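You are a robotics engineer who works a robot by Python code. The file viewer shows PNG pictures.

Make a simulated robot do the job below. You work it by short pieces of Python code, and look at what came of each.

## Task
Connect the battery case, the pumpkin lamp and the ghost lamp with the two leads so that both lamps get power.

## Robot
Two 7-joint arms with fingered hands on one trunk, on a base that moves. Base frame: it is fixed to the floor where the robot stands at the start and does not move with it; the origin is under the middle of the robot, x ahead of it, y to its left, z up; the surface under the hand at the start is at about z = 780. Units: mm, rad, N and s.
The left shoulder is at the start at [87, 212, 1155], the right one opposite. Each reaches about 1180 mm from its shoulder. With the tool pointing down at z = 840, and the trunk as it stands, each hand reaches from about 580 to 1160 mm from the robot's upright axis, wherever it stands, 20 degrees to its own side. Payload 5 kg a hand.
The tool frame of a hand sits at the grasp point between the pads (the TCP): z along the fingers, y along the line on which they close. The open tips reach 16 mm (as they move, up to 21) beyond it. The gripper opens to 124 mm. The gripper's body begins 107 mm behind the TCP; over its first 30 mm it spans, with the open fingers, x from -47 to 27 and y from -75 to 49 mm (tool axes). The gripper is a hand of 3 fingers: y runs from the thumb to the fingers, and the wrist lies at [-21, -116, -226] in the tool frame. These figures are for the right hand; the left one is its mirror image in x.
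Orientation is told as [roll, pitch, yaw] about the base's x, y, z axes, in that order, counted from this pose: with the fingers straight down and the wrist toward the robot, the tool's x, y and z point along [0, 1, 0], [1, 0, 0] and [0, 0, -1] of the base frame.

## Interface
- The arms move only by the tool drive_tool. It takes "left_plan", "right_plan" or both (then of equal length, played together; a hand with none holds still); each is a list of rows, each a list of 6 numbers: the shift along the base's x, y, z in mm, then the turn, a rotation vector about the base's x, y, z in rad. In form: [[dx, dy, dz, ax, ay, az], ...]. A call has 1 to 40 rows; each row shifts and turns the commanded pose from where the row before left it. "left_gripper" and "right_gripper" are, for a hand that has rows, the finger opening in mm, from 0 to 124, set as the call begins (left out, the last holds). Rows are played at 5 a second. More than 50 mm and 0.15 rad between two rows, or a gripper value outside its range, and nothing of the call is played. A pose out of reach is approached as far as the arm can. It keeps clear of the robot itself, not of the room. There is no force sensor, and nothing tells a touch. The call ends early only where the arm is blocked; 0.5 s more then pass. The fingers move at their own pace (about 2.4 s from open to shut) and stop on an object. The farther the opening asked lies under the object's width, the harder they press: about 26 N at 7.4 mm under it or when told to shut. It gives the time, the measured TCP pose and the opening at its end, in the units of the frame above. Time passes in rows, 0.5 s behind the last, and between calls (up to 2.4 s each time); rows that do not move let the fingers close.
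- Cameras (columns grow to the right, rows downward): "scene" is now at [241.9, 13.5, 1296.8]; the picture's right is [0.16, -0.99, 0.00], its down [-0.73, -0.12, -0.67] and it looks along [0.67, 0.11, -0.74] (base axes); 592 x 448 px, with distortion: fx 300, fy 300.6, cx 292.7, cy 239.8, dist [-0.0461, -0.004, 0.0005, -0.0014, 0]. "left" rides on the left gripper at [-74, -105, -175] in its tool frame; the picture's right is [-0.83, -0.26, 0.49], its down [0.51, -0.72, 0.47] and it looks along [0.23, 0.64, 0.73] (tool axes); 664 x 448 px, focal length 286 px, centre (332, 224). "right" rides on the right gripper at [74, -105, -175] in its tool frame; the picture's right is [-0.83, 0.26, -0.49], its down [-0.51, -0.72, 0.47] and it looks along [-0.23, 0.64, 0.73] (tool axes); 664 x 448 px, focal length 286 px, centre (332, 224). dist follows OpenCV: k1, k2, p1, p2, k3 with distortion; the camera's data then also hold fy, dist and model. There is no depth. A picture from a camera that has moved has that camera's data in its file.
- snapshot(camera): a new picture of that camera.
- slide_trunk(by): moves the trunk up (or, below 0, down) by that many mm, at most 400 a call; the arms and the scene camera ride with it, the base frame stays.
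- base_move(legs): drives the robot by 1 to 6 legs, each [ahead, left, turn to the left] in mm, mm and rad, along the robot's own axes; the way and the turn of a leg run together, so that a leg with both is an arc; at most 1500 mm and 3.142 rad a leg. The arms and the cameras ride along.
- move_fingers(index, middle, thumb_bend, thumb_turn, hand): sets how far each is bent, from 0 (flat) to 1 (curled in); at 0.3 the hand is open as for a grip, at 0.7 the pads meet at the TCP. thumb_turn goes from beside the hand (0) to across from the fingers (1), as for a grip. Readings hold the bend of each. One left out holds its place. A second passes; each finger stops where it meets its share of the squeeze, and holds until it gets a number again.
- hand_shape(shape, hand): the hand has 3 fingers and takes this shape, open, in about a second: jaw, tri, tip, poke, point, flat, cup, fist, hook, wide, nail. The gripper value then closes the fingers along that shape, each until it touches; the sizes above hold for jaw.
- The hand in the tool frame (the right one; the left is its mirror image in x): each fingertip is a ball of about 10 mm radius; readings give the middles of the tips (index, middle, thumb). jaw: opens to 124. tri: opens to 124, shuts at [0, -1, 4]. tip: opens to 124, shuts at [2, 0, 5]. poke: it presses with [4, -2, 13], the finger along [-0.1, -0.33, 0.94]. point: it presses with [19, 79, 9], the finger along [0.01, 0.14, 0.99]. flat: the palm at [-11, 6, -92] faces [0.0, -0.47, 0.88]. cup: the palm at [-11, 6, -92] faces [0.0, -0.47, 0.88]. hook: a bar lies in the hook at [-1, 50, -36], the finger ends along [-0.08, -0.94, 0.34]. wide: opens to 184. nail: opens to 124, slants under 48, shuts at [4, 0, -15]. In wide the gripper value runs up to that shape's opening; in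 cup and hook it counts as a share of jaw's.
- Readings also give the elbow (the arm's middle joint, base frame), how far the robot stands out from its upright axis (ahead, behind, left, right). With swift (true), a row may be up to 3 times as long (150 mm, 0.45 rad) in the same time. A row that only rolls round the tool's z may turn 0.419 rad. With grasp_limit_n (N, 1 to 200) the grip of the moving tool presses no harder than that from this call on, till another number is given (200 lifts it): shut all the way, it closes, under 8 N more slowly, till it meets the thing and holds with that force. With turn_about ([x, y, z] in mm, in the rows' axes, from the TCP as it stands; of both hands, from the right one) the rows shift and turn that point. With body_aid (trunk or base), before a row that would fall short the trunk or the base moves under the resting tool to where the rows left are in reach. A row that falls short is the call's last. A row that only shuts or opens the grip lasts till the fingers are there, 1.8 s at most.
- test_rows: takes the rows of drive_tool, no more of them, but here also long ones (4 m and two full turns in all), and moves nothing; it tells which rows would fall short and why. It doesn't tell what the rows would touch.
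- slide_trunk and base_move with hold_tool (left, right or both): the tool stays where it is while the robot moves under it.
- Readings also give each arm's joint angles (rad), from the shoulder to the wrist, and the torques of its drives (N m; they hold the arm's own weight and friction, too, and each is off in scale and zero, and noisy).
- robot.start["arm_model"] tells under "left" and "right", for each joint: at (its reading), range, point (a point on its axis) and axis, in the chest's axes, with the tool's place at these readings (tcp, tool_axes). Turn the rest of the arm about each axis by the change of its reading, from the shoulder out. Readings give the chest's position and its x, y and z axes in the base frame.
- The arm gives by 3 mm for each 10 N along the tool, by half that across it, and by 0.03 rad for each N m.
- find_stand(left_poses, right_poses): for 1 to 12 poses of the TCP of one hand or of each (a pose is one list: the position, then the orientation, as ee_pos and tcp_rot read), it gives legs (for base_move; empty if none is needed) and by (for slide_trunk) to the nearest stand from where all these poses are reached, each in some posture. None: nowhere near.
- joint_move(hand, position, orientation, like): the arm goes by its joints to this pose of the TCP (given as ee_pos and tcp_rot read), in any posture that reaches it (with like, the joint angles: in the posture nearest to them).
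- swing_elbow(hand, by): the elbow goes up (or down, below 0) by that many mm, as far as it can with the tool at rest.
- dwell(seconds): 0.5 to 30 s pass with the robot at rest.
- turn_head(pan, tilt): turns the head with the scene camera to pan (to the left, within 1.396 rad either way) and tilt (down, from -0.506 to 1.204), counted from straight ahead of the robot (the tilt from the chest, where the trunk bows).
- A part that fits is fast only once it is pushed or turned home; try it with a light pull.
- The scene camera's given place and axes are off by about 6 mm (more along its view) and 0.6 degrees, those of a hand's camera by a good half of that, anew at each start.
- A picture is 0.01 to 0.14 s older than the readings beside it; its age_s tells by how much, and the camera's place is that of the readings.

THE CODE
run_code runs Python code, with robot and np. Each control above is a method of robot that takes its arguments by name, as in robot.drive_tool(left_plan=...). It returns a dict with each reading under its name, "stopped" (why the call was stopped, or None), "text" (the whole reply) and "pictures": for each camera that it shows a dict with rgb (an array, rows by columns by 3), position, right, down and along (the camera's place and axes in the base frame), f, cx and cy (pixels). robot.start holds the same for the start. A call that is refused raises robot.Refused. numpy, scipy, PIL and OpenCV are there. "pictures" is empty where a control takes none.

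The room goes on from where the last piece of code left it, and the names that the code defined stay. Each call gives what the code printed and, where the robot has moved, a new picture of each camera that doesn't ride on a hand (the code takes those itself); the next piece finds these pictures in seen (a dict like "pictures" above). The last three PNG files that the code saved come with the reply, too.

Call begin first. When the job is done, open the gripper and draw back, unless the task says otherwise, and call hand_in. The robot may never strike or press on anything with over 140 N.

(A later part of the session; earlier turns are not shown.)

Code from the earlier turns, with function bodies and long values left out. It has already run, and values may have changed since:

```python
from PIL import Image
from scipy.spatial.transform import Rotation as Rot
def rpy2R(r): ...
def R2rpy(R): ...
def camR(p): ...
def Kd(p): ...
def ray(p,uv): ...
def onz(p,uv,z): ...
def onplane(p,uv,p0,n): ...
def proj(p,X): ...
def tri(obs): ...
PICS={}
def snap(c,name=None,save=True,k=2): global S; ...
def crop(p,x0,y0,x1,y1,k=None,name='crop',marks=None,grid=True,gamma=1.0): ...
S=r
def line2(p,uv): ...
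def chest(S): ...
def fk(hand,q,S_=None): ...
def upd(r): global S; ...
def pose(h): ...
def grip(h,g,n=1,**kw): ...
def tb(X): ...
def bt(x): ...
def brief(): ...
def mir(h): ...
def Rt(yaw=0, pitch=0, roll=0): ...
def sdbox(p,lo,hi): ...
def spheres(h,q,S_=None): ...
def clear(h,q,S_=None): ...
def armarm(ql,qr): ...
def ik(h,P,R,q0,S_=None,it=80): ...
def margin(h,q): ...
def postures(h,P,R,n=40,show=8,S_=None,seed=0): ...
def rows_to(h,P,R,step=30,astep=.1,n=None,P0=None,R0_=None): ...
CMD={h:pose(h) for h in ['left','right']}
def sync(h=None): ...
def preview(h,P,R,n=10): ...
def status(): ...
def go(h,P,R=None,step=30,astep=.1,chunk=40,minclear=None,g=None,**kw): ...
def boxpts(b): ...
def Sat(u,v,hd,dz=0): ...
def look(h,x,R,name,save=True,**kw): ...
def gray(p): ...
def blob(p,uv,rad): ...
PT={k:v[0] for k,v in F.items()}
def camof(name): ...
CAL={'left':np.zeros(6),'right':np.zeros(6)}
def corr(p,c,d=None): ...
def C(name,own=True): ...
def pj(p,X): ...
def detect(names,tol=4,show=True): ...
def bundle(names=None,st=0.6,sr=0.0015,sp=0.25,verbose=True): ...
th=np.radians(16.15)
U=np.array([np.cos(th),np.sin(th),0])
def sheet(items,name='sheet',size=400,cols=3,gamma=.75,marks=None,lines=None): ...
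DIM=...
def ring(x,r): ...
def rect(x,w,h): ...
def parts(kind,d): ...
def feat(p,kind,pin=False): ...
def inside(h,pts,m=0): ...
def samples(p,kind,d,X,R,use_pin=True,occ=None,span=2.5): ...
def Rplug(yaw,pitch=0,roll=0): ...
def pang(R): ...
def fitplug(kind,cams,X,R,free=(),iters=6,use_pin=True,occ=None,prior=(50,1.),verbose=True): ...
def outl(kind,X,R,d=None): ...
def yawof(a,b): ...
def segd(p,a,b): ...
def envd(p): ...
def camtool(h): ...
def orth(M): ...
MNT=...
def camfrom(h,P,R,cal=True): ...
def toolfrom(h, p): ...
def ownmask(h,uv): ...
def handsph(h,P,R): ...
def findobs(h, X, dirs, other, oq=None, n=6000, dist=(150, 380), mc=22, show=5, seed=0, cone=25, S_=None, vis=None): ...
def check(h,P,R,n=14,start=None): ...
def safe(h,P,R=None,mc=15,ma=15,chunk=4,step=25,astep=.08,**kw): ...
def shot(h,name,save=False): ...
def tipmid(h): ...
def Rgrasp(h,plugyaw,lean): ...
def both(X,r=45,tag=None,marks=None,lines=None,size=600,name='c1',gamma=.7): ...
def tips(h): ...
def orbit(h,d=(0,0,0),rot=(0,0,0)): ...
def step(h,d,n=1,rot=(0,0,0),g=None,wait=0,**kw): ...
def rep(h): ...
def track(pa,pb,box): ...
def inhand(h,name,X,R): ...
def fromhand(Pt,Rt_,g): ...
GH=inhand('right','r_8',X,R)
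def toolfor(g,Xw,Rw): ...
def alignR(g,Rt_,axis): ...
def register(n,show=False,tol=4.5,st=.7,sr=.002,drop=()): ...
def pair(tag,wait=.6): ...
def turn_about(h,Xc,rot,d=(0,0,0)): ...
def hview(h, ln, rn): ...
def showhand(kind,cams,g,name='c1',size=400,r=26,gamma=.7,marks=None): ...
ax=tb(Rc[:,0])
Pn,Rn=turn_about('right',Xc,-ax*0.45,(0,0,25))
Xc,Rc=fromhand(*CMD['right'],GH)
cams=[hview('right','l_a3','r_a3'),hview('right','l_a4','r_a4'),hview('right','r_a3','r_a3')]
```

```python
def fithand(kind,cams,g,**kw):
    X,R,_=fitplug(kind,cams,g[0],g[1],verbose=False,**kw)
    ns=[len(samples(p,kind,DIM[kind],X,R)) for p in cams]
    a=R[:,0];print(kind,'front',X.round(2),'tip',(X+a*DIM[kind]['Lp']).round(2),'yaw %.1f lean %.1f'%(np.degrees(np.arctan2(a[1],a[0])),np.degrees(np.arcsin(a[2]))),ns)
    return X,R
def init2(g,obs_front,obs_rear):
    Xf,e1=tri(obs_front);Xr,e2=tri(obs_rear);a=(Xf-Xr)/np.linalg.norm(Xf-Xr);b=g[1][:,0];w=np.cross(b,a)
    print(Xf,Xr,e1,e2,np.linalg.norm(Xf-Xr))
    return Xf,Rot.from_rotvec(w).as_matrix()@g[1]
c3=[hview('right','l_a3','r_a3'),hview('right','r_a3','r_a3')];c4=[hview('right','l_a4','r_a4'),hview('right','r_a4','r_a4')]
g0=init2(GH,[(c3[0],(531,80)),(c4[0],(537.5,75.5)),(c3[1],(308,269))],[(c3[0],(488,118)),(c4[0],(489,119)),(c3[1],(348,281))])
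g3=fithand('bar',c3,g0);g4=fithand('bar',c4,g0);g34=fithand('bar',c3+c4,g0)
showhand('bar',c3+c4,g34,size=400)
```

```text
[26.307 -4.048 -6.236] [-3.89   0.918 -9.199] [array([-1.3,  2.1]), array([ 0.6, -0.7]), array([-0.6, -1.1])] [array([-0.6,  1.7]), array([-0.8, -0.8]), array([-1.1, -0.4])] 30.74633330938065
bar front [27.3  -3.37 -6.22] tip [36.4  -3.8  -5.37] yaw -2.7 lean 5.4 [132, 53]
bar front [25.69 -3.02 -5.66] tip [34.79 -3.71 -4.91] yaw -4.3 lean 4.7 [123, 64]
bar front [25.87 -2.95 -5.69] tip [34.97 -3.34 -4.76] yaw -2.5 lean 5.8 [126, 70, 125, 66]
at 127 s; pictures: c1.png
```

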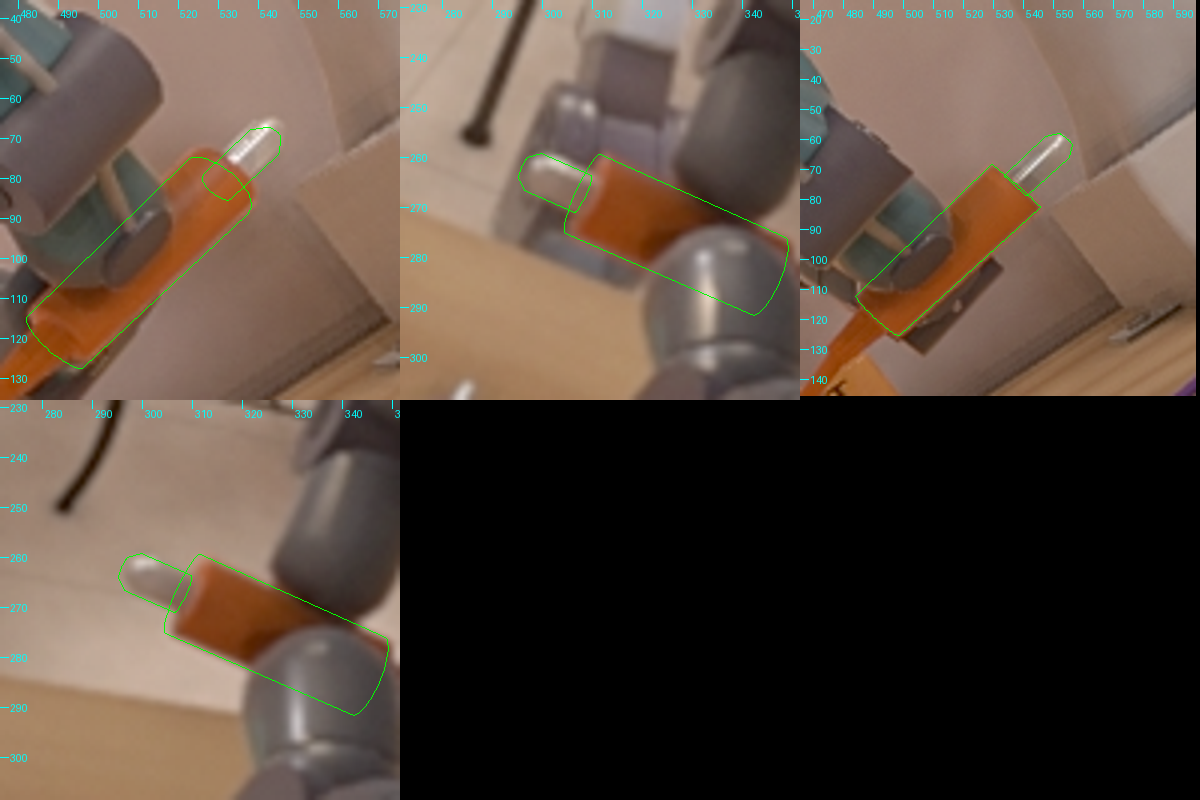

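```python
def mkg(tip,yaw,lean,kind,ref):
    a=np.array([np.cos(np.radians(lean))*np.cos(np.radians(yaw)),np.cos(np.radians(lean))*np.sin(np.radians(yaw)),np.sin(np.radians(lean))])
    b=ref[:,0];w=np.cross(b,a);return np.array(tip)-a*DIM[kind]['Lp'],Rot.from_rotvec(w).as_matrix()@ref
GH=mkg([35.4,-3.7,-5.1],-3.5,5.2,'bar',g34[1])
Ri=alignR(GH,Rt(-90,5),U);Pi=PT['pIN']-Ri@GH[0];print(tb(Pi),tb(Ri.T))
Xc,Rc=fromhand(*CMD['right'],GH);ax=tb(Rc[:,0])
safe('right',*turn_about('right',Xc,ax*0.45,(10,0,-10)))
safe('right',bt([650,-215,835]),Ri)
for st in [(0,-340,22),(10,-330,22),(20,-340,20)]:
    S_=Sat(*st);q,ok=ik('right',Pi,Ri,S['right_joint angles'],S_);print(st,q.round(2),ok,clear('right',q,S_))
    q,ok=ik('left',*CMD['left'],S['left_joint angles'],S_);print('   ',q.round(2),ok,clear('left',q,S_))
```

```text
[ 781.233 -123.609  812.296] [[ 0.994 -0.061  0.091]
 [-0.061 -0.998 -0.   ]
 [ 0.091 -0.005 -0.996]]
right ok [ 573.5 -225.9  845.8] (85, 'table', 8) aa 49 m0.44 elb [ 507. -529. 1247.]
right ok [ 651.8 -215.6  833.3] (77, 'table', 8) aa 85 m0.33 elb [ 495. -470. 1269.]
(0, -340, 22) [ 2.13  0.16 -2.19  1.19 -1.44  1.67 -0.14] True (-1, 'pumpkin', 5)
    [ 0.36  0.45 -0.66  2.29 -0.83 -0.81  0.92] True (36, 'table', 8)
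(10, -330, 22) [ 2.14  0.19 -2.19  1.25 -1.44  1.66 -0.1 ] True (-1, 'pumpkin', 5)
    [ 0.34  0.44 -0.67  2.31 -0.86 -0.82  0.92] True (35, 'table', 8)
(20, -340, 20) [ 2.13  0.13 -2.18  1.22 -1.44  1.67 -0.1 ] True (-1, 'pumpkin', 5)
    [ 0.29  0.48 -0.62  2.34 -0.87 -0.81  0.96] True (35, 'table', 8)
at 137 s; pictures: scene
```

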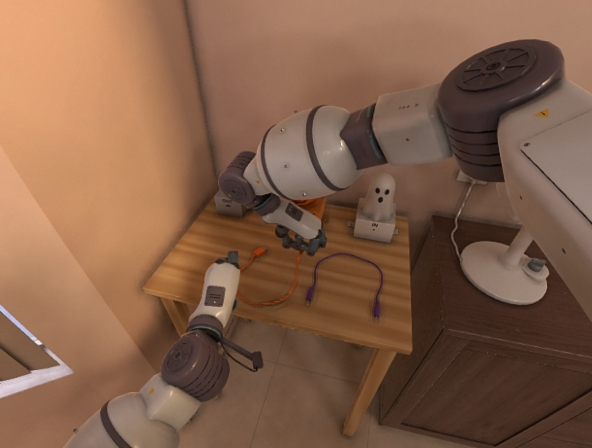

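```python
def legs_to(u,v,hd):
    bx,by,bh=S['robot x, y, heading'];d=bt([u,v,0])[:2]-np.array([bx,by]);c,s=np.cos(bh),np.sin(bh)
    return [c*d[0]+s*d[1],-s*d[0]+c*d[1],0],[0,0,th+np.radians(hd)-bh]
step('left',(0,0,20),2)
L=legs_to(-10,-345,22);print(L)
r=upd(robot.base_move(legs=[list(map(float,L[1]))],hold_tool='both'));status()
L=legs_to(-10,-345,22);print(L)
r=upd(robot.base_move(legs=[list(map(float,L[0]))],hold_tool='both'));status()
print(tb([*S['robot x, y, heading'][:2],0]),np.degrees(S['robot x, y, heading'][2]-th));rep('left');rep('right')
upd(robot.turn_head(pan=-0.05,tilt=0.85))
```

```text
([np.float64(94.36056055509582), np.float64(22.335527092816854), 0], [0, 0, np.float64(0.13784310963583657)])
left [527.7 -72.7 854.1] gap 19.5 elb [-108.   41.  797.] q [ 0.59  0.45 -0.64  2.14 -0.64 -0.82  0.88] m0.37 (56, 'table', 8)
right [ 651.8 -215.2  833.2] gap 0.0 elb [ 522. -469. 1278.] q [ 2.2   0.27 -2.2   1.41 -1.44  1.66 -0.03] m0.35 (75, 'table', 8)
aa 75 t 139.7
([np.float64(92.74614783829762), np.float64(6.222092613097061), 0], [0, 0, np.float64(-0.002156890364163444)])
left [529.  -72.7 853.6] gap 19.5 elb [-94.  60. 795.] q [ 0.42  0.46 -0.66  2.3  -0.76 -0.85  0.89] m0.21 (55, 'table', 8)
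right [ 652.8 -216.   833.8] gap 0.0 elb [ 611. -470. 1293.] q [ 2.23  0.35 -2.2   1.71 -1.45  1.64  0.17] m0.36 (74, 'table', 8)
aa 74 t 142.5
[ -10.656 -345.261    0.   ] 22.008989155712833
cmd [527.1 -72.4 854.2] err [ 2.  -0.3 -0.6] [ 0.  0. -0.] gap 19.5 [ -4.7  19.9 -15.3  -3.4 -21.3 -16.6] tq [12.9  5.4  4.5 21.1 -0.8  1.2  0.6]
cmd [ 650. -215.  835.] err [ 2.8 -1.  -1.2] [ 2. -0.  2.] gap 0.0 [  8.9   9.1 -13.3   5.8 -13.6 -16. ] tq [42.8 -1.7 15.4  1.3 -0.3  1.2 -0.1]
at 144 s; pictures: scene
```

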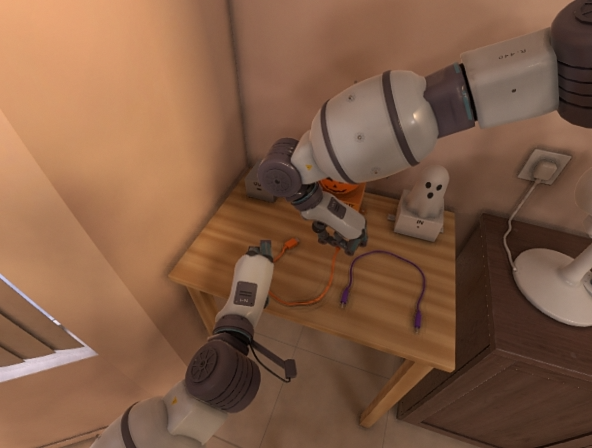

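```python
sync()
safe('right',Pi-U*(9.2+60),Ri)
safe('right',Pi-U*(9.2+25),Ri)
ln,rn=pair('_b1')
def report(h,rn,g,sock,kind):
    Pt,Rt_=toolfrom(h,C(rn));X,R=fromhand(Pt,Rt_,g);tip=X+R[:,0]*DIM[kind]['Lp']
    print('tip-sock',tb(tip-PT[sock]).round(2),'ang',pang(R),'tool-cmd',tb(Pt-CMD[h][0]).round(2))
    return X,R,tip
X,R,tip=report('right',rn,GH,'pIN','bar')
sheet([(ln,tip,45),(rn,tip,45)],'c1',size=600,lines=outl('bar',X,R),marks=np.array([PT['pIN']]))
Image.fromarray(PICS[rn]['rgb']).resize((1328,896)).save('full.png')
Image.fromarray(PICS[ln]['rgb']).resize((1328,896)).save('full2.png')
```

```text
right ok [ 711.7 -122.7  812. ] (52, 'table', 8) aa 100 m0.32 elb [ 597. -383. 1251.]
right ok [ 744.8 -123.2  811.8] (33, 'pumpkin', 5) aa 135 m0.32 elb [ 598. -377. 1245.]
l_b1 {'pOUT': 0.06, 'bOUT': 0.08} [-0.2 -0.3  0.3] [ 1.3 -0.8 -0.6]
r_b1 no marks
tip-sock [-26.91   0.84  -0.62] ang [0.07 0.04 1.13] tool-cmd [-1.86  0.8  -0.65]
at 147 s; pictures: scene, c1.png, full.png, full2.png
```

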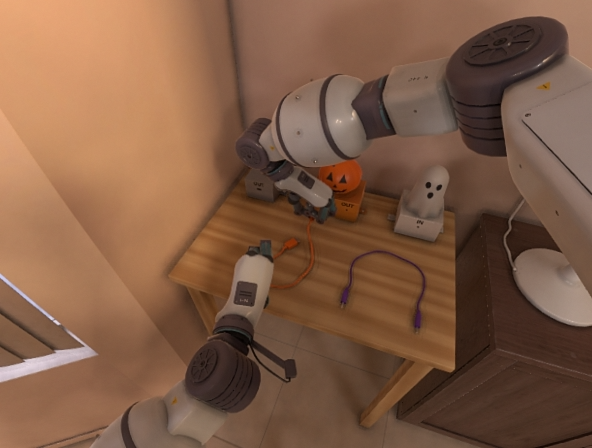

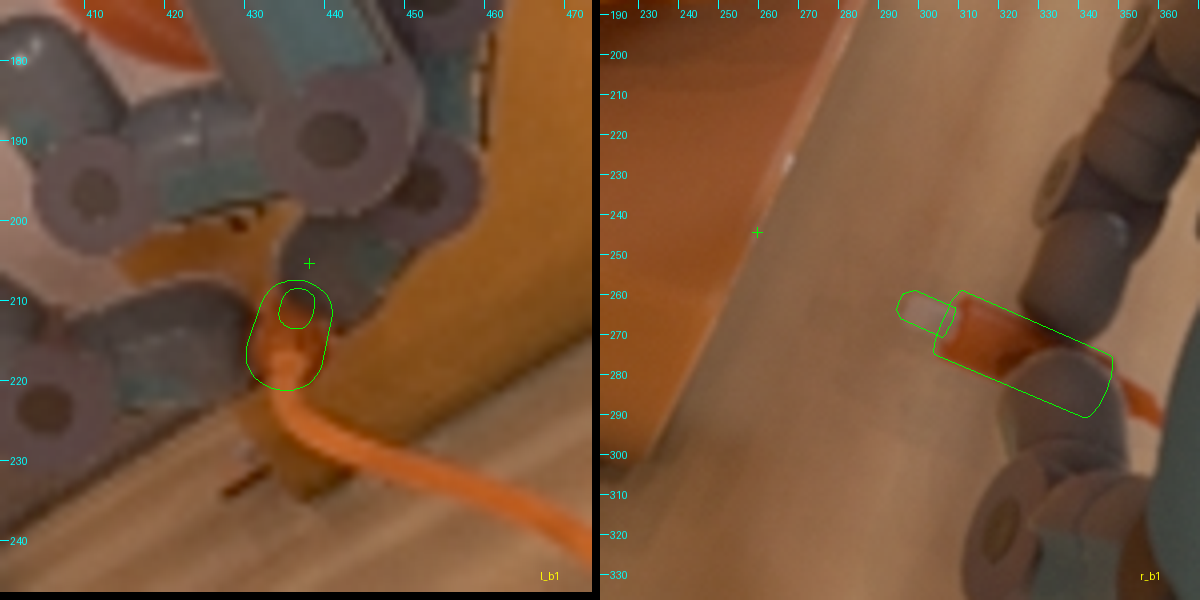

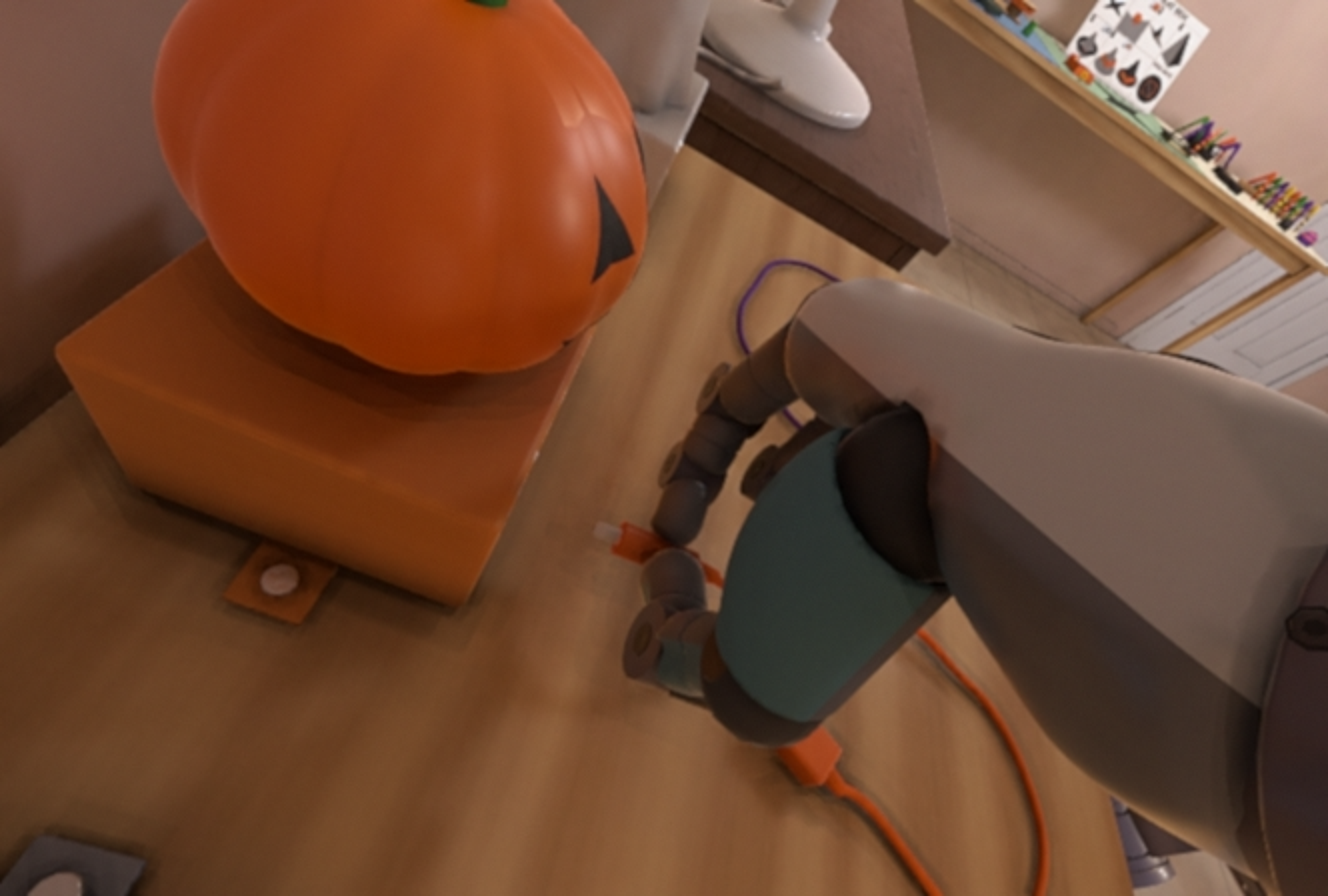

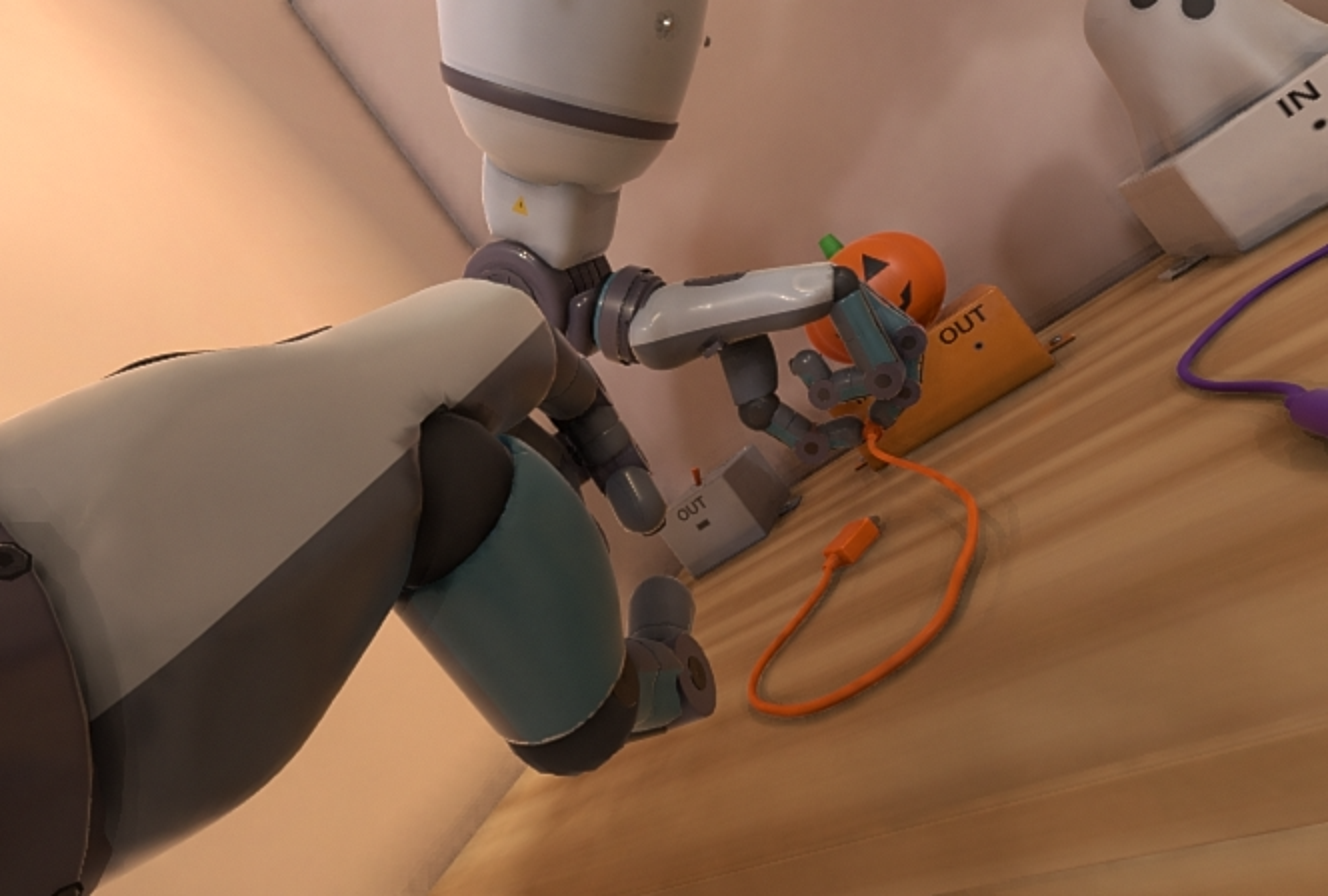

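```python
def rollR(R,deg): return Rot.from_rotvec(U*np.radians(deg)).as_matrix()@R
for rl in (-12,-18):
    Rr=rollR(Ri,rl);Pr=PT['pIN']-Rr@GH[0];q,ok=ik('right',Pr,Rr,S['right_joint angles']);print(rl,tb(Rr[:,1]),q.round(2),ok,clear('right',q))
Rr=rollR(Ri,-15);Pr=PT['pIN']-Rr@GH[0];qr,ok=ik('right',Pr,Rr,S['right_joint angles'])
oth=[(Pr-12*U,Rr),(Pr,Rr),(Pr-45*U,Rr)]
ob=findobs('left',PT['pIN']-8*U,[-.72,-.69,.03],oth,qr,cone=7,dist=(160,340),n=15000,mc=20,show=10)
```

```text
-12 [-0.061 -0.976  0.207] [ 2.06  0.02 -2.24  0.95 -1.46  1.85 -0.24] True (3, 'pumpkin', 5)
-18 [-0.061 -0.949  0.308] [ 2.03 -0.05 -2.29  0.84 -1.47  1.92 -0.3 ] True (6, 'pumpkin', 5)
0 sc141 tcp [ 817. -198.  989.] z [0.31 0.75 0.59] D189 uv [611.  88.] dir [-0.7  -0.7   0.12] aa47 (30, 'pumpkin', 6) q [ 1.22 -0.06 -1.21  1.3  -1.3  -1.26 -0.48]
1 sc141 tcp [ 764. -201.  972.] z [0.67 0.73 0.13] D241 uv [612. 396.] dir [-0.73 -0.69  0.04] aa21 (21, 'table', 3) q [ 0.95  0.08 -1.    1.66 -1.51 -0.88  0.45]
2 sc142 tcp [ 811. -162. 1000.] z [0.18 0.84 0.51] D177 uv [611.  76.] dir [-0.66 -0.73  0.17] aa33 (21, 'pumpkin', 5) q [ 1.23 -0.07 -1.16  1.28 -1.32 -1.35 -0.37]
3 sc144 tcp [ 775. -158. 1001.] z [0.09 0.89 0.44] D192 uv [613.  93.] dir [-0.65 -0.75  0.11] aa31 (32, 'table', 3) q [ 1.15 -0.09 -1.1   1.31 -1.47 -1.41 -0.22]
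4 sc149 tcp [ 792. -166.  994.] z [0.09 0.88 0.47] D184 uv [615. 117.] dir [-0.6  -0.79  0.07] aa28 (24, 'table', 3) q [ 1.18 -0.12 -1.11  1.23 -1.47 -1.4  -0.22]
5 sc152 tcp [ 708. -129.  997.] z [-0.12  0.96  0.23] D210 uv [605.  57.] dir [-0.64 -0.75  0.13] aa20 (34, 'table', 17) q [ 1.06 -0.13 -0.99  1.38 -1.62 -1.58 -0.04]
6 sc159 tcp [ 719. -189. 1008.] z [-0.08  0.88  0.47] D232 uv [618.  47.] dir [-0.63 -0.77  0.06] aa59 (20, 'table', 18) q [ 1.07 -0.16 -1.07  1.3  -1.7  -1.52 -0.21]
7 sc160 tcp [ 830. -232.  937.] z [0.81 0.58 0.06] D212 uv [619. 384.] dir [-0.8  -0.58  0.15] aa37 (40, 'pumpkin', 8) q [ 1.24  0.17 -1.22  1.64 -0.71 -0.83 -0.21]
8 sc162 tcp [ 708. -139.  990.] z [-0.08  0.96  0.27] D221 uv [568.  68.] dir [-0.67 -0.73  0.09] aa22 (29, 'table', 18) q [ 1.05 -0.11 -1.02  1.4  -1.6  -1.56 -0.09]
9 sc163 tcp [582. -76. 868.] z [ 0.    0.87 -0.49] D257 uv [619.  56.] dir [-0.75 -0.66  0.09] aa50 (29, 'table', 19) q [ 0.61 -0.21 -0.66  1.69 -1.76 -1.56  0.87]
at 147 s; pictures: none, as the robot has not moved
```

```python
Rr=rollR(Ri,-14);Pr=PT['pIN']-Rr@GH[0]
safe('right',Pr-U*(9.2+25),Rr)
Po,Ro=ob[9][0]+np.array([0,0,12]),ob[9][1]
Ro=Rot.from_euler('z',-.1).as_matrix()@Ro;Po=camfrom('left',ob[9][0],ob[9][1],cal=False)['position']+[0,0,8]-Ro@MNT['left'][0]
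print(tb(Po),pj(camfrom('left',Po,Ro),np.array([PT['pIN'],PT['pOUT'],PT['bOUT'],PT['pN']])))
preview('left',Po,Ro,6)
```

```text
right ok [ 745.4 -123.1  813.8] (37, 'pumpkin', 5) aa 118 m0.13 elb [ 574. -314. 1222.]
[603.525 -75.09  876.244] [[602.114 101.522]
 [779.096 -44.283]
 [482.228 199.764]
 [536.724 -11.054]]
 0.2 True [ 0.43  0.33 -0.68  2.25 -0.92 -0.97  0.84] m0.26 (58, 'table', 8) aa 104
 0.3 True [ 0.45  0.21 -0.7   2.19 -1.09 -1.08  0.81] m0.33 (61, 'table', 8) aa 90
 0.5 True [ 0.48  0.09 -0.72  2.09 -1.26 -1.18  0.81] m0.42 (63, 'table', 3) aa 76
 0.7 True [ 0.52 -0.   -0.72  1.98 -1.41 -1.28  0.82] m0.40 (57, 'table', 3) aa 64
 0.8 True [ 0.57 -0.09 -0.71  1.85 -1.55 -1.39  0.83] m0.31 (50, 'table', 3) aa 54
 1.0 True [ 0.64 -0.17 -0.69  1.71 -1.68 -1.5   0.85] m0.23 (35, 'table', 19) aa 41
at 148 s; pictures: scene
```

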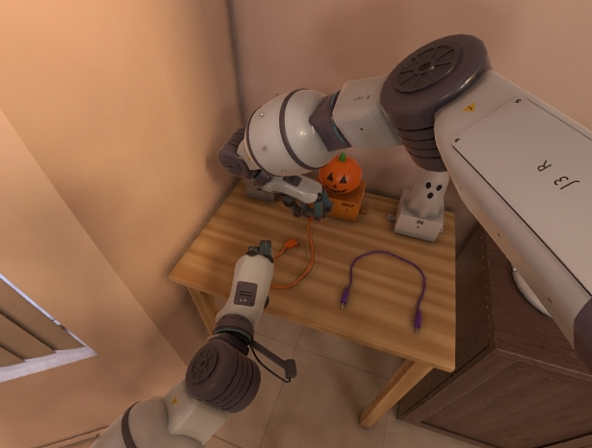

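```python
def aim(h,o,X,uv,Rref):
    # tool pose with camera at o, point X at pixel uv, orientation nearest Rref
    t,M=MNT[h];c=np.array([(uv[0]-332)/286.4,(uv[1]-224)/286.4,1]);c/=np.linalg.norm(c);a=Rref@M@c;d=(X-o)/np.linalg.norm(X-o)
    w=np.cross(a,d);s=np.linalg.norm(w);R=Rot.from_rotvec(w/s*np.arctan2(s,a@d)).as_matrix()@Rref
    return o-R@t,R
for o,uv in [((600,-295,850),(520,160)),((590,-300,850),(520,170)),((590,-290,848),(500,170))]:
    Pa,Ra=aim('left',bt(o),PT['pIN'],uv,Ro)
    print(tb(Pa).round(),pj(camfrom('left',Pa,Ra),np.array([PT['pIN'],PT['pOUT'],PT['bOUT'],PT['pN']])).round().tolist(),check('left',Pa,Ra))
```

```text
[642. -83. 869.] [[523.0, 165.0], [629.0, 75.0], [430.0, 243.0], [472.0, 72.0]] (True, (37, 'table', 19), 9, np.float64(0.23))
[638. -89. 872.] [[523.0, 175.0], [622.0, 92.0], [432.0, 250.0], [475.0, 86.0]] (True, (41, 'table', 3), 17, np.float64(0.23))
[651. -82. 864.] [[503.0, 175.0], [598.0, 91.0], [414.0, 253.0], [456.0, 85.0]] (True, (39, 'table', 3), 3, np.float64(0.24))
at 148 s; pictures: none, as the robot has not moved
```

```python
Pa,Ra=aim('left',bt((580,-303,848)),PT['pIN'],(530,170),Ro);print(check('left',Pa,Ra))
safe('left',Pa,Ra,chunk=2,mc=20)
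ln,rn=pair('_b2')
X,R,tip=report('right',rn,GH,'pIN','bar')
sheet([(ln,tip,40),(rn,tip,45)],'c1',size=600,lines=outl('bar',X,R),marks=np.array([PT['pIN']]))
Image.fromarray(PICS[rn]['rgb']).resize((1328,896)).save('full.png')
Image.fromarray(PICS[ln]['rgb']).resize((1328,896)).save('full2.png')
```

```text
(True, (39, 'table', 3), 30, np.float64(0.23))
left ok [629.  -94.6 874.2] (39, 'table', 3) aa 29 m0.39 elb [ 103. -107.  772.]
l_b2 {'pOUT': 0.12, 'pIN': 0.22, 'bOUT': 0.04, 'pN': 0.19} [-0.5 -0.1  0.7] [ 0.2 -1.1  0.2]
r_b2 no marks
tip-sock [-26.78  -0.52   0.06] ang [ -0.07  -0.05 -12.91] tool-cmd [-1.74 -0.48  0.09]
at 153 s; pictures: scene, c1.png, full.png, full2.png
```

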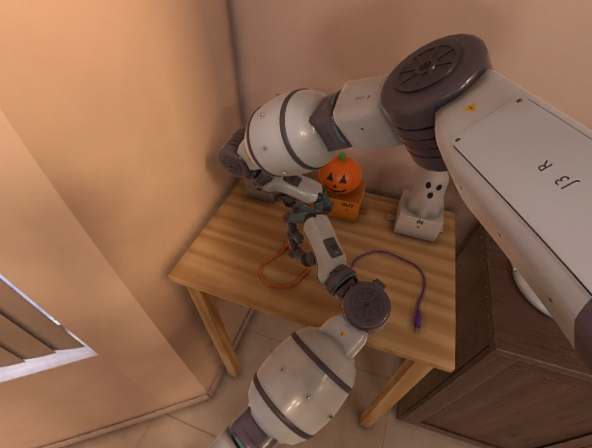

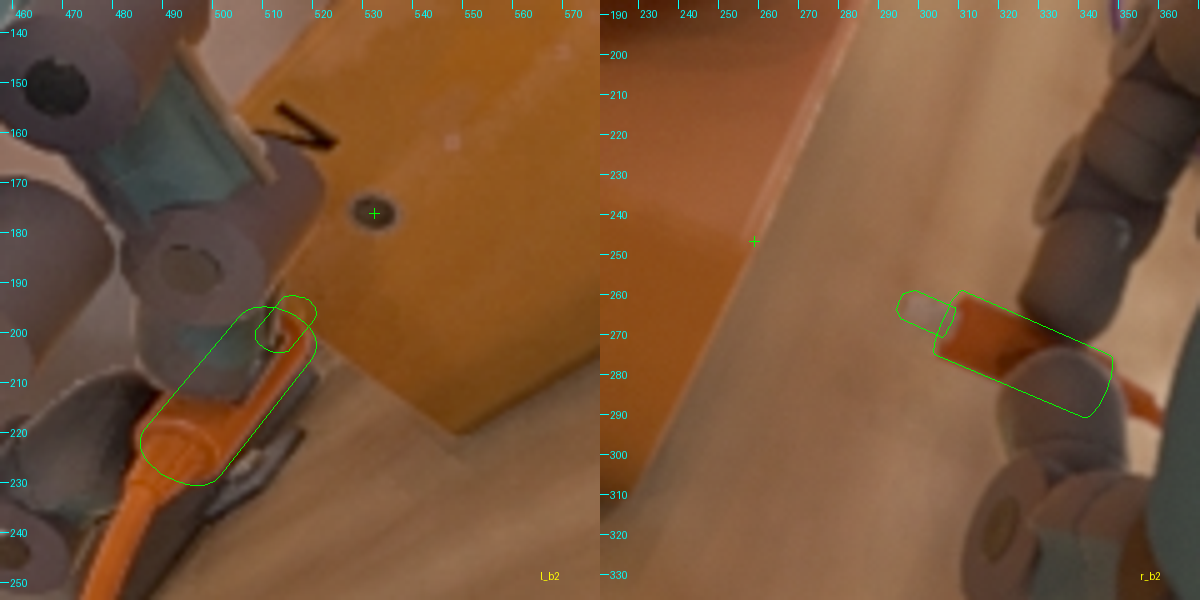

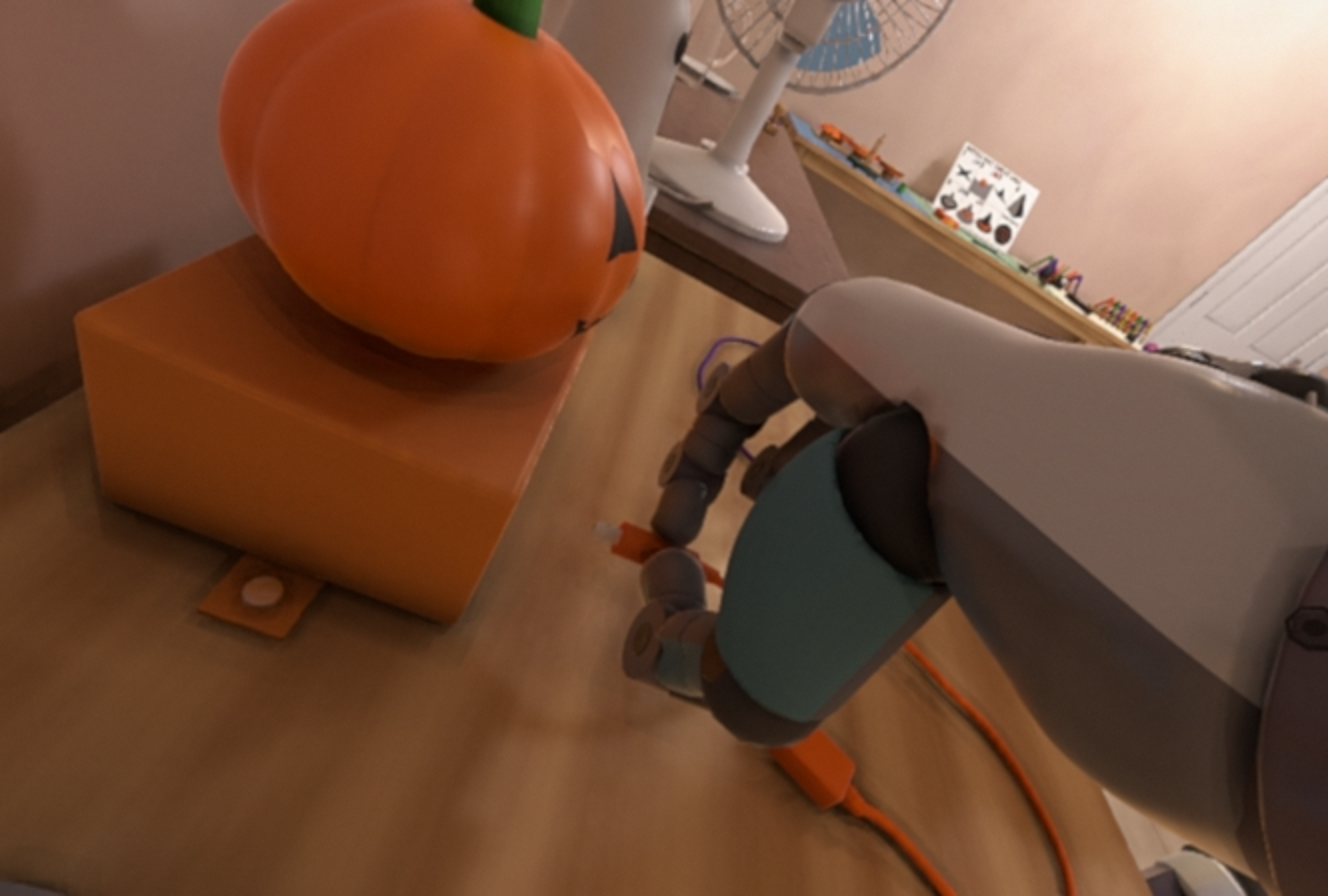

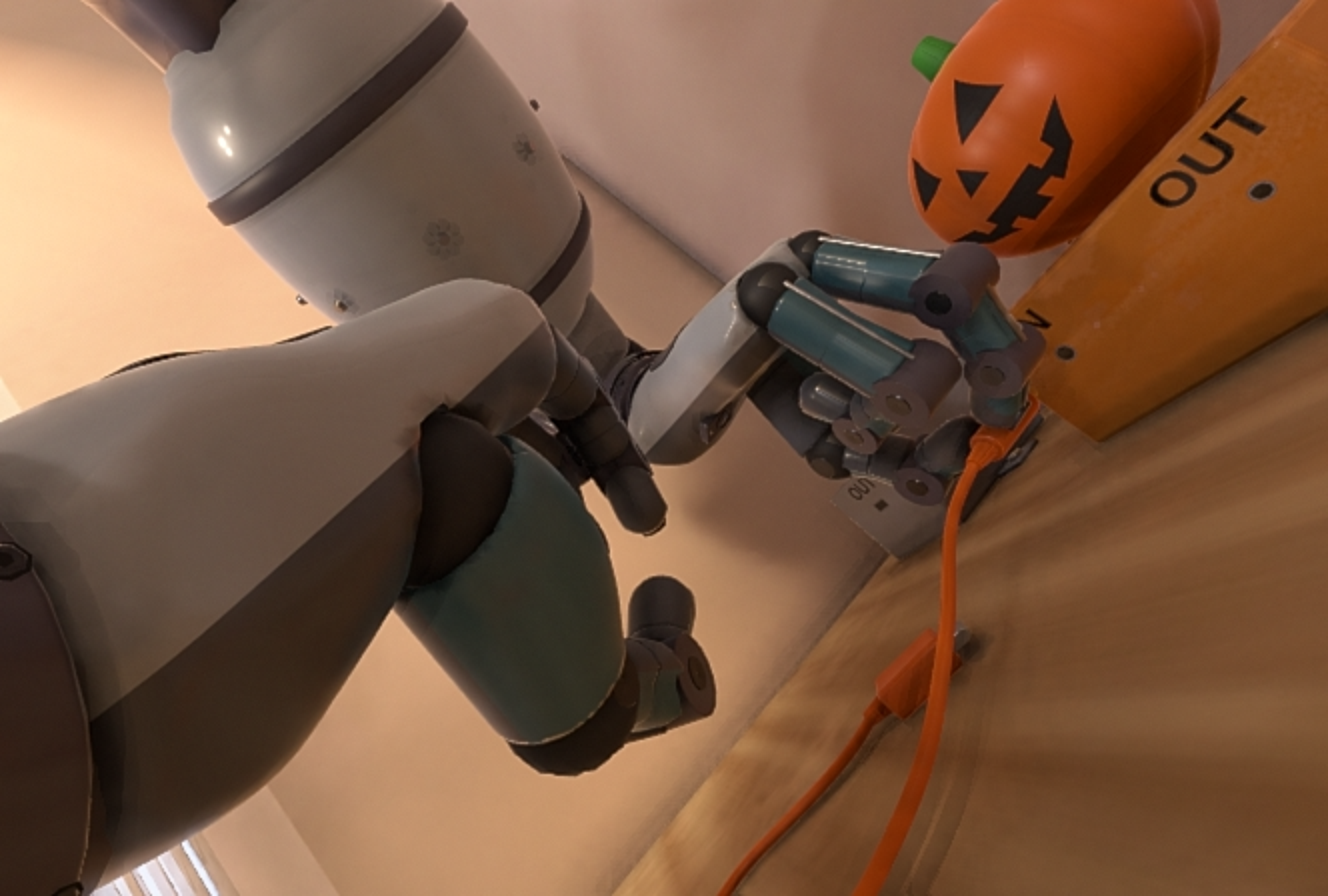

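```python
step('right',(22,0.3,0),3)
ln,rn=pair('_b3');rep('right')
X,R,tip=report('right',rn,GH,'pIN','bar')
sheet([(ln,tip-10*U,22),(rn,tip-10*U,30)],'c1',size=600,lines=outl('bar',X,R),marks=np.array([PT['pIN']]))
sheet([(ln,tip-10*U,22),(rn,tip-10*U,30)],'c2',size=600)
```

```text
l_b3 {'pOUT': 0.04, 'pIN': 0.47, 'bOUT': 0.22, 'pN': 0.35} [-0.8 -0.1  0.5] [ 0.8 -1.3  1.2]
r_b3 no marks
cmd [ 769.  -125.3  812.9] err [-0.8  0.   0.5] [-3.  4. -2.] gap 0.0 [  8.9   9.1 -13.3   5.8 -13.6 -16. ] tq [49.9 -0.7 11.2 -1.9 -0.8  1.3 -0. ]
tip-sock [-4.06 -0.07  0.35] ang [ -0.13  -0.16 -13.05] tool-cmd [-1.04 -0.3   0.45]
at 154 s; pictures: scene, c1.png, c2.png
```

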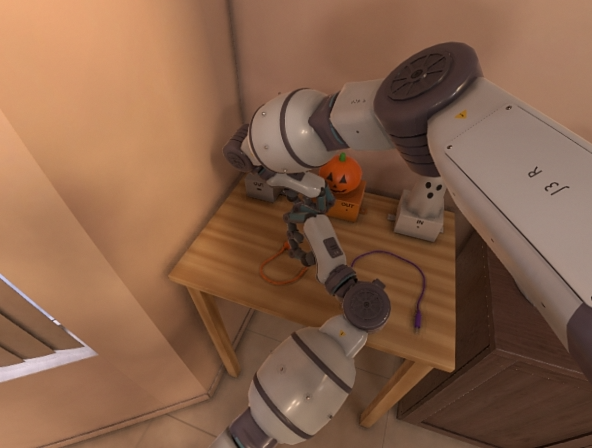

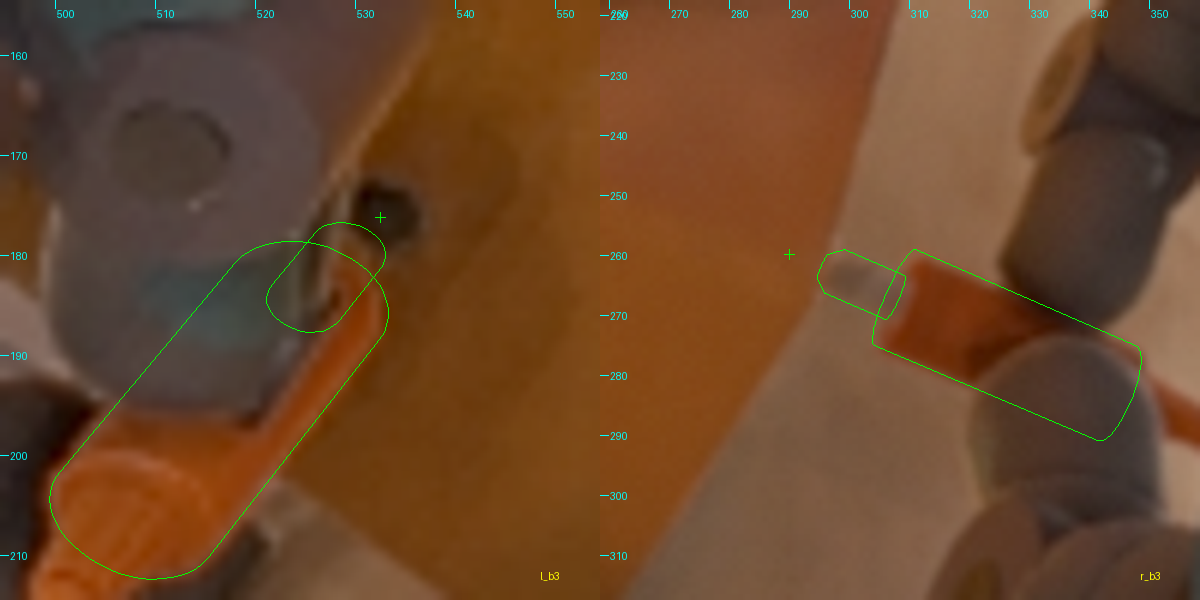

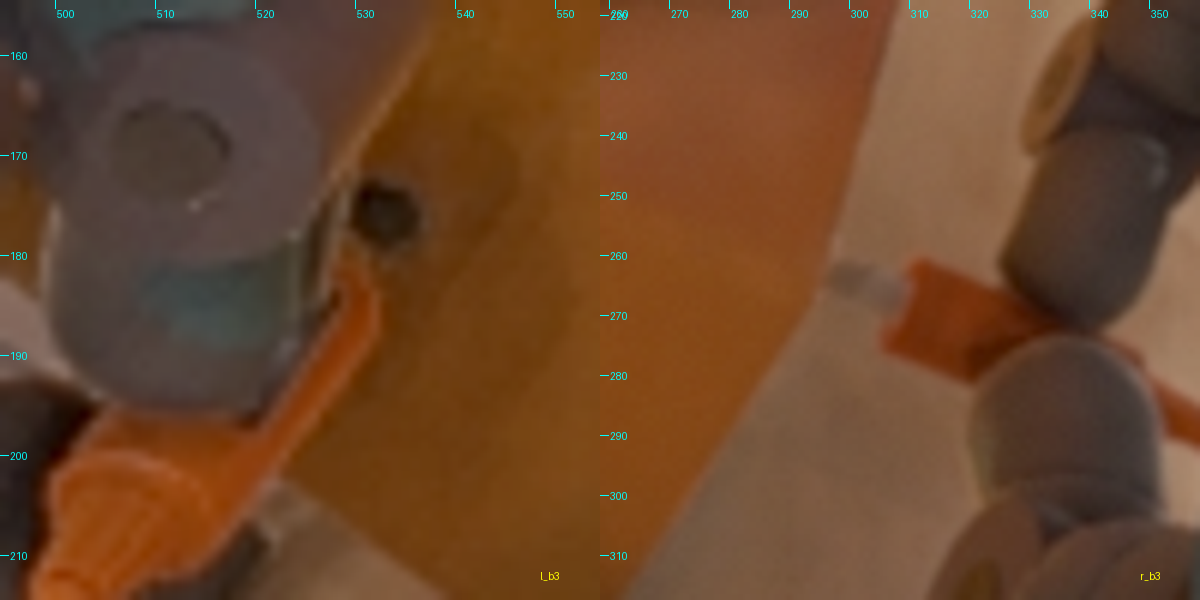

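```python
def push(h,steps,box,obox=None,dz=0,dv=0,lim=3.0,ref=None,oref=None):
    o='left' if h=='right' else 'right'
    ref=ref or snap(h,None,False);oref=oref or snap(o,None,False);strip=[]
    for i,s in enumerate(steps):
        step(h,(s,dv if i==0 else 0,dz if i==0 else 0),1,wait=1)
        p=snap(h,None,False);po=snap(o,None,False)
        P,R=pose(h);e=tb((P+toolfrom(h,corr(p,CAL[h]))[0])/2-CMD[h][0])
        print('u%.1f'%tb(CMD[h][0])[0],'err',e.round(1),'plug in own',track(ref,p,box),'obs',None if obox is None else track(oref,po,obox),'tq',np.round(S[h+'_joint torques'][4:],1))
        strip.append((p,po))
        if e[0]<-lim: print('lag limit');break
    return strip
def film(strip,b0,b1,name='film',k=4,gamma=.7):
    n=len(strip);w=max(b0[2]-b0[0],b1[2]-b1[0])*k;h0=(b0[3]-b0[1])*k;h1=(b1[3]-b1[1])*k;cols=max(1,min(n,1400//w));rows=(n+cols-1)//cols
    M=Image.new('RGB',(w*cols,(h0+h1)*rows))
    for i,(p,po) in enumerate(strip):
        x,y=w*(i%cols),(h0+h1)*(i//cols)
        M.paste(crop(p,*b0,k=k,name=None,gamma=gamma),(x,y));M.paste(crop(po,*b1,k=k,name=None,gamma=gamma),(x,y+h0))
    M.save(name+'.png')
st=push('right',[2.5,1.5,1.5,1.5,1.5],(312,258,345,290),(497,192,522,215),dz=-.5,lim=3.5)
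film(st,(280,240,350,300),(490,155,560,220))
```

```text
u771.5 err [-1.9  2.   0.9] plug in own [ 0.06 -0.01  1.  ] obs [ 0.52 -0.73  0.96] tq [-0.6  1.5 -0.1]
u773.0 err [-1.2 -0.1  1.5] plug in own [-0.03 -0.02  0.99] obs [ 1.5  -2.07  0.94] tq [-0.7  1.5  0.2]
u774.5 err [-1.9  0.4  0.7] plug in own [-0.05 -0.04  0.99] obs [ 2.61 -3.17  0.91] tq [-0.8  1.3 -0.1]
u776.0 err [-1.8  1.3  1.1] plug in own [-0.   -0.11  0.99] obs [ 3.51 -3.89  0.88] tq [-1.1  0.9  0.2]
u777.5 err [-2.7  1.1  0.1] plug in own [ 0.02 -0.2   0.99] obs [ 4.41 -4.47  0.87] tq [-1.5  0.7  0.2]
at 157 s; pictures: scene, film.png
```

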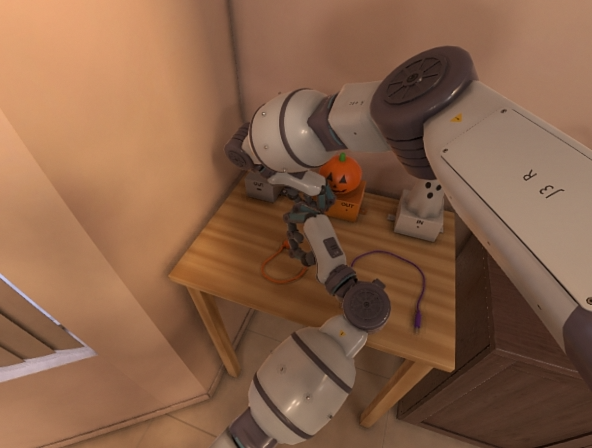

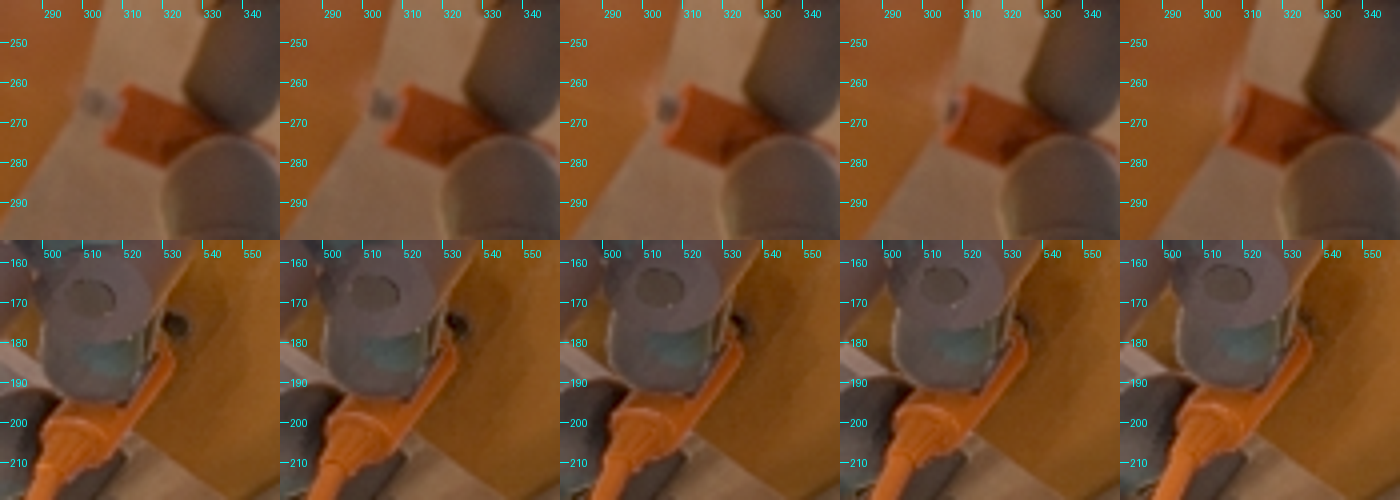

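```python
ref,oref=PICS['r_b3'],st[-1][1]
st=push('right',[1.5,1.5,1.5,1.5,1.5],(312,258,345,290),(502,187,527,210),lim=5,ref=ref,oref=oref)
film(st,(280,240,350,300),(490,155,560,220))
```

```text
u779.0 err [-3.1  1.1  0.6] plug in own [ 0.02 -0.12  0.98] obs [ 1.03 -0.78  0.96] tq [-1.9  0.7  0. ]
u780.5 err [-3.4  1.2  0.7] plug in own [ 0.19 -0.31  0.98] obs [ 1.01 -1.18  0.95] tq [-2.2  0.5  0.2]
u782.0 err [-4.5  0.1  0.7] plug in own [ 0.57 -0.27  0.96] obs [ 1.59 -1.95  0.94] tq [-2.3  0.4  0.1]
u783.5 err [-4.9  1.5  1.8] plug in own [ 0.62 -0.39  0.93] obs [ 1.52 -2.69  0.93] tq [-2.4  0.3  0.1]
u785.0 err [-6.   1.7  1.8] plug in own [ 0.6  -0.48  0.92] obs [ 1.5  -3.15  0.92] tq [-2.8 -0.2  0.2]
lag limit
at 160 s; pictures: scene, film.png
```

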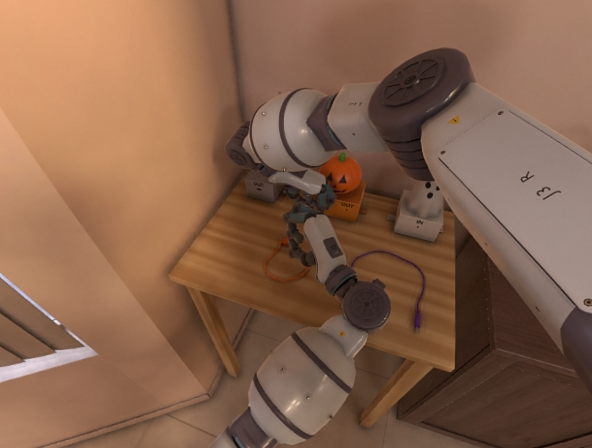

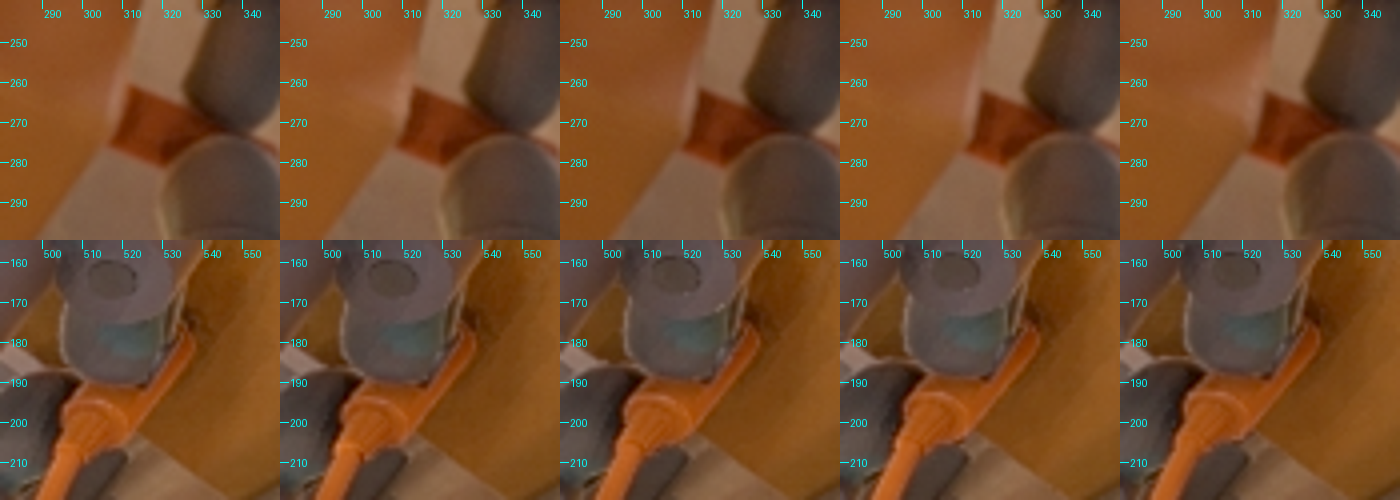

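```python
ln,rn=pair('_b4');rep('right')
X,R,tip=report('right',rn,GH,'pIN','bar')
Xs=PT['pIN'];Rs=Rplug(0)
sheet([(ln,Xs-12*U,20),(ln,Xs-12*U,20)],'c1',size=600,lines=outl('bar',Xs,Rs),marks=np.array([PT['pIN']]))
im=Image.open('c1.png');sheet([(ln,Xs-12*U,20)],'c2',size=600);im.paste(Image.open('c2.png'),(600,0));im.save('c1.png')
Image.fromarray(PICS[rn]['rgb']).resize((1328,896)).save('full.png')
crop(PICS[ln],380,40,640,260,name='c2',gamma=.7)
import os
for f in ['c1.png','full.png','c2.png']: Image.open(f).save(f)
```

```text
l_b4 {'pOUT': 0.04, 'bOUT': 0.05} [-0.1  0.5  0.4] [ 0.  -1.   0.9]
r_b4 {'gL': 0.06} [ 0.1 -0.7 -0.5] [ 3.3  0.4 -0. ]
cmd [ 785.  -125.3  812.4] err [-5.3  1.6  1.8] [-3.  4. -2.] gap 0.0 [  8.9   9.1 -13.3   5.8 -13.6 -16. ] tq [54.5  1.   9.8 -7.9 -2.8 -0.3  0.2]
tip-sock [7.54 1.37 2.12] ang [ -0.08  -0.15 -13.17] tool-cmd [-5.44  1.08  2.72]
at 161 s; pictures: scene, c1.png, full.png, c2.png
```

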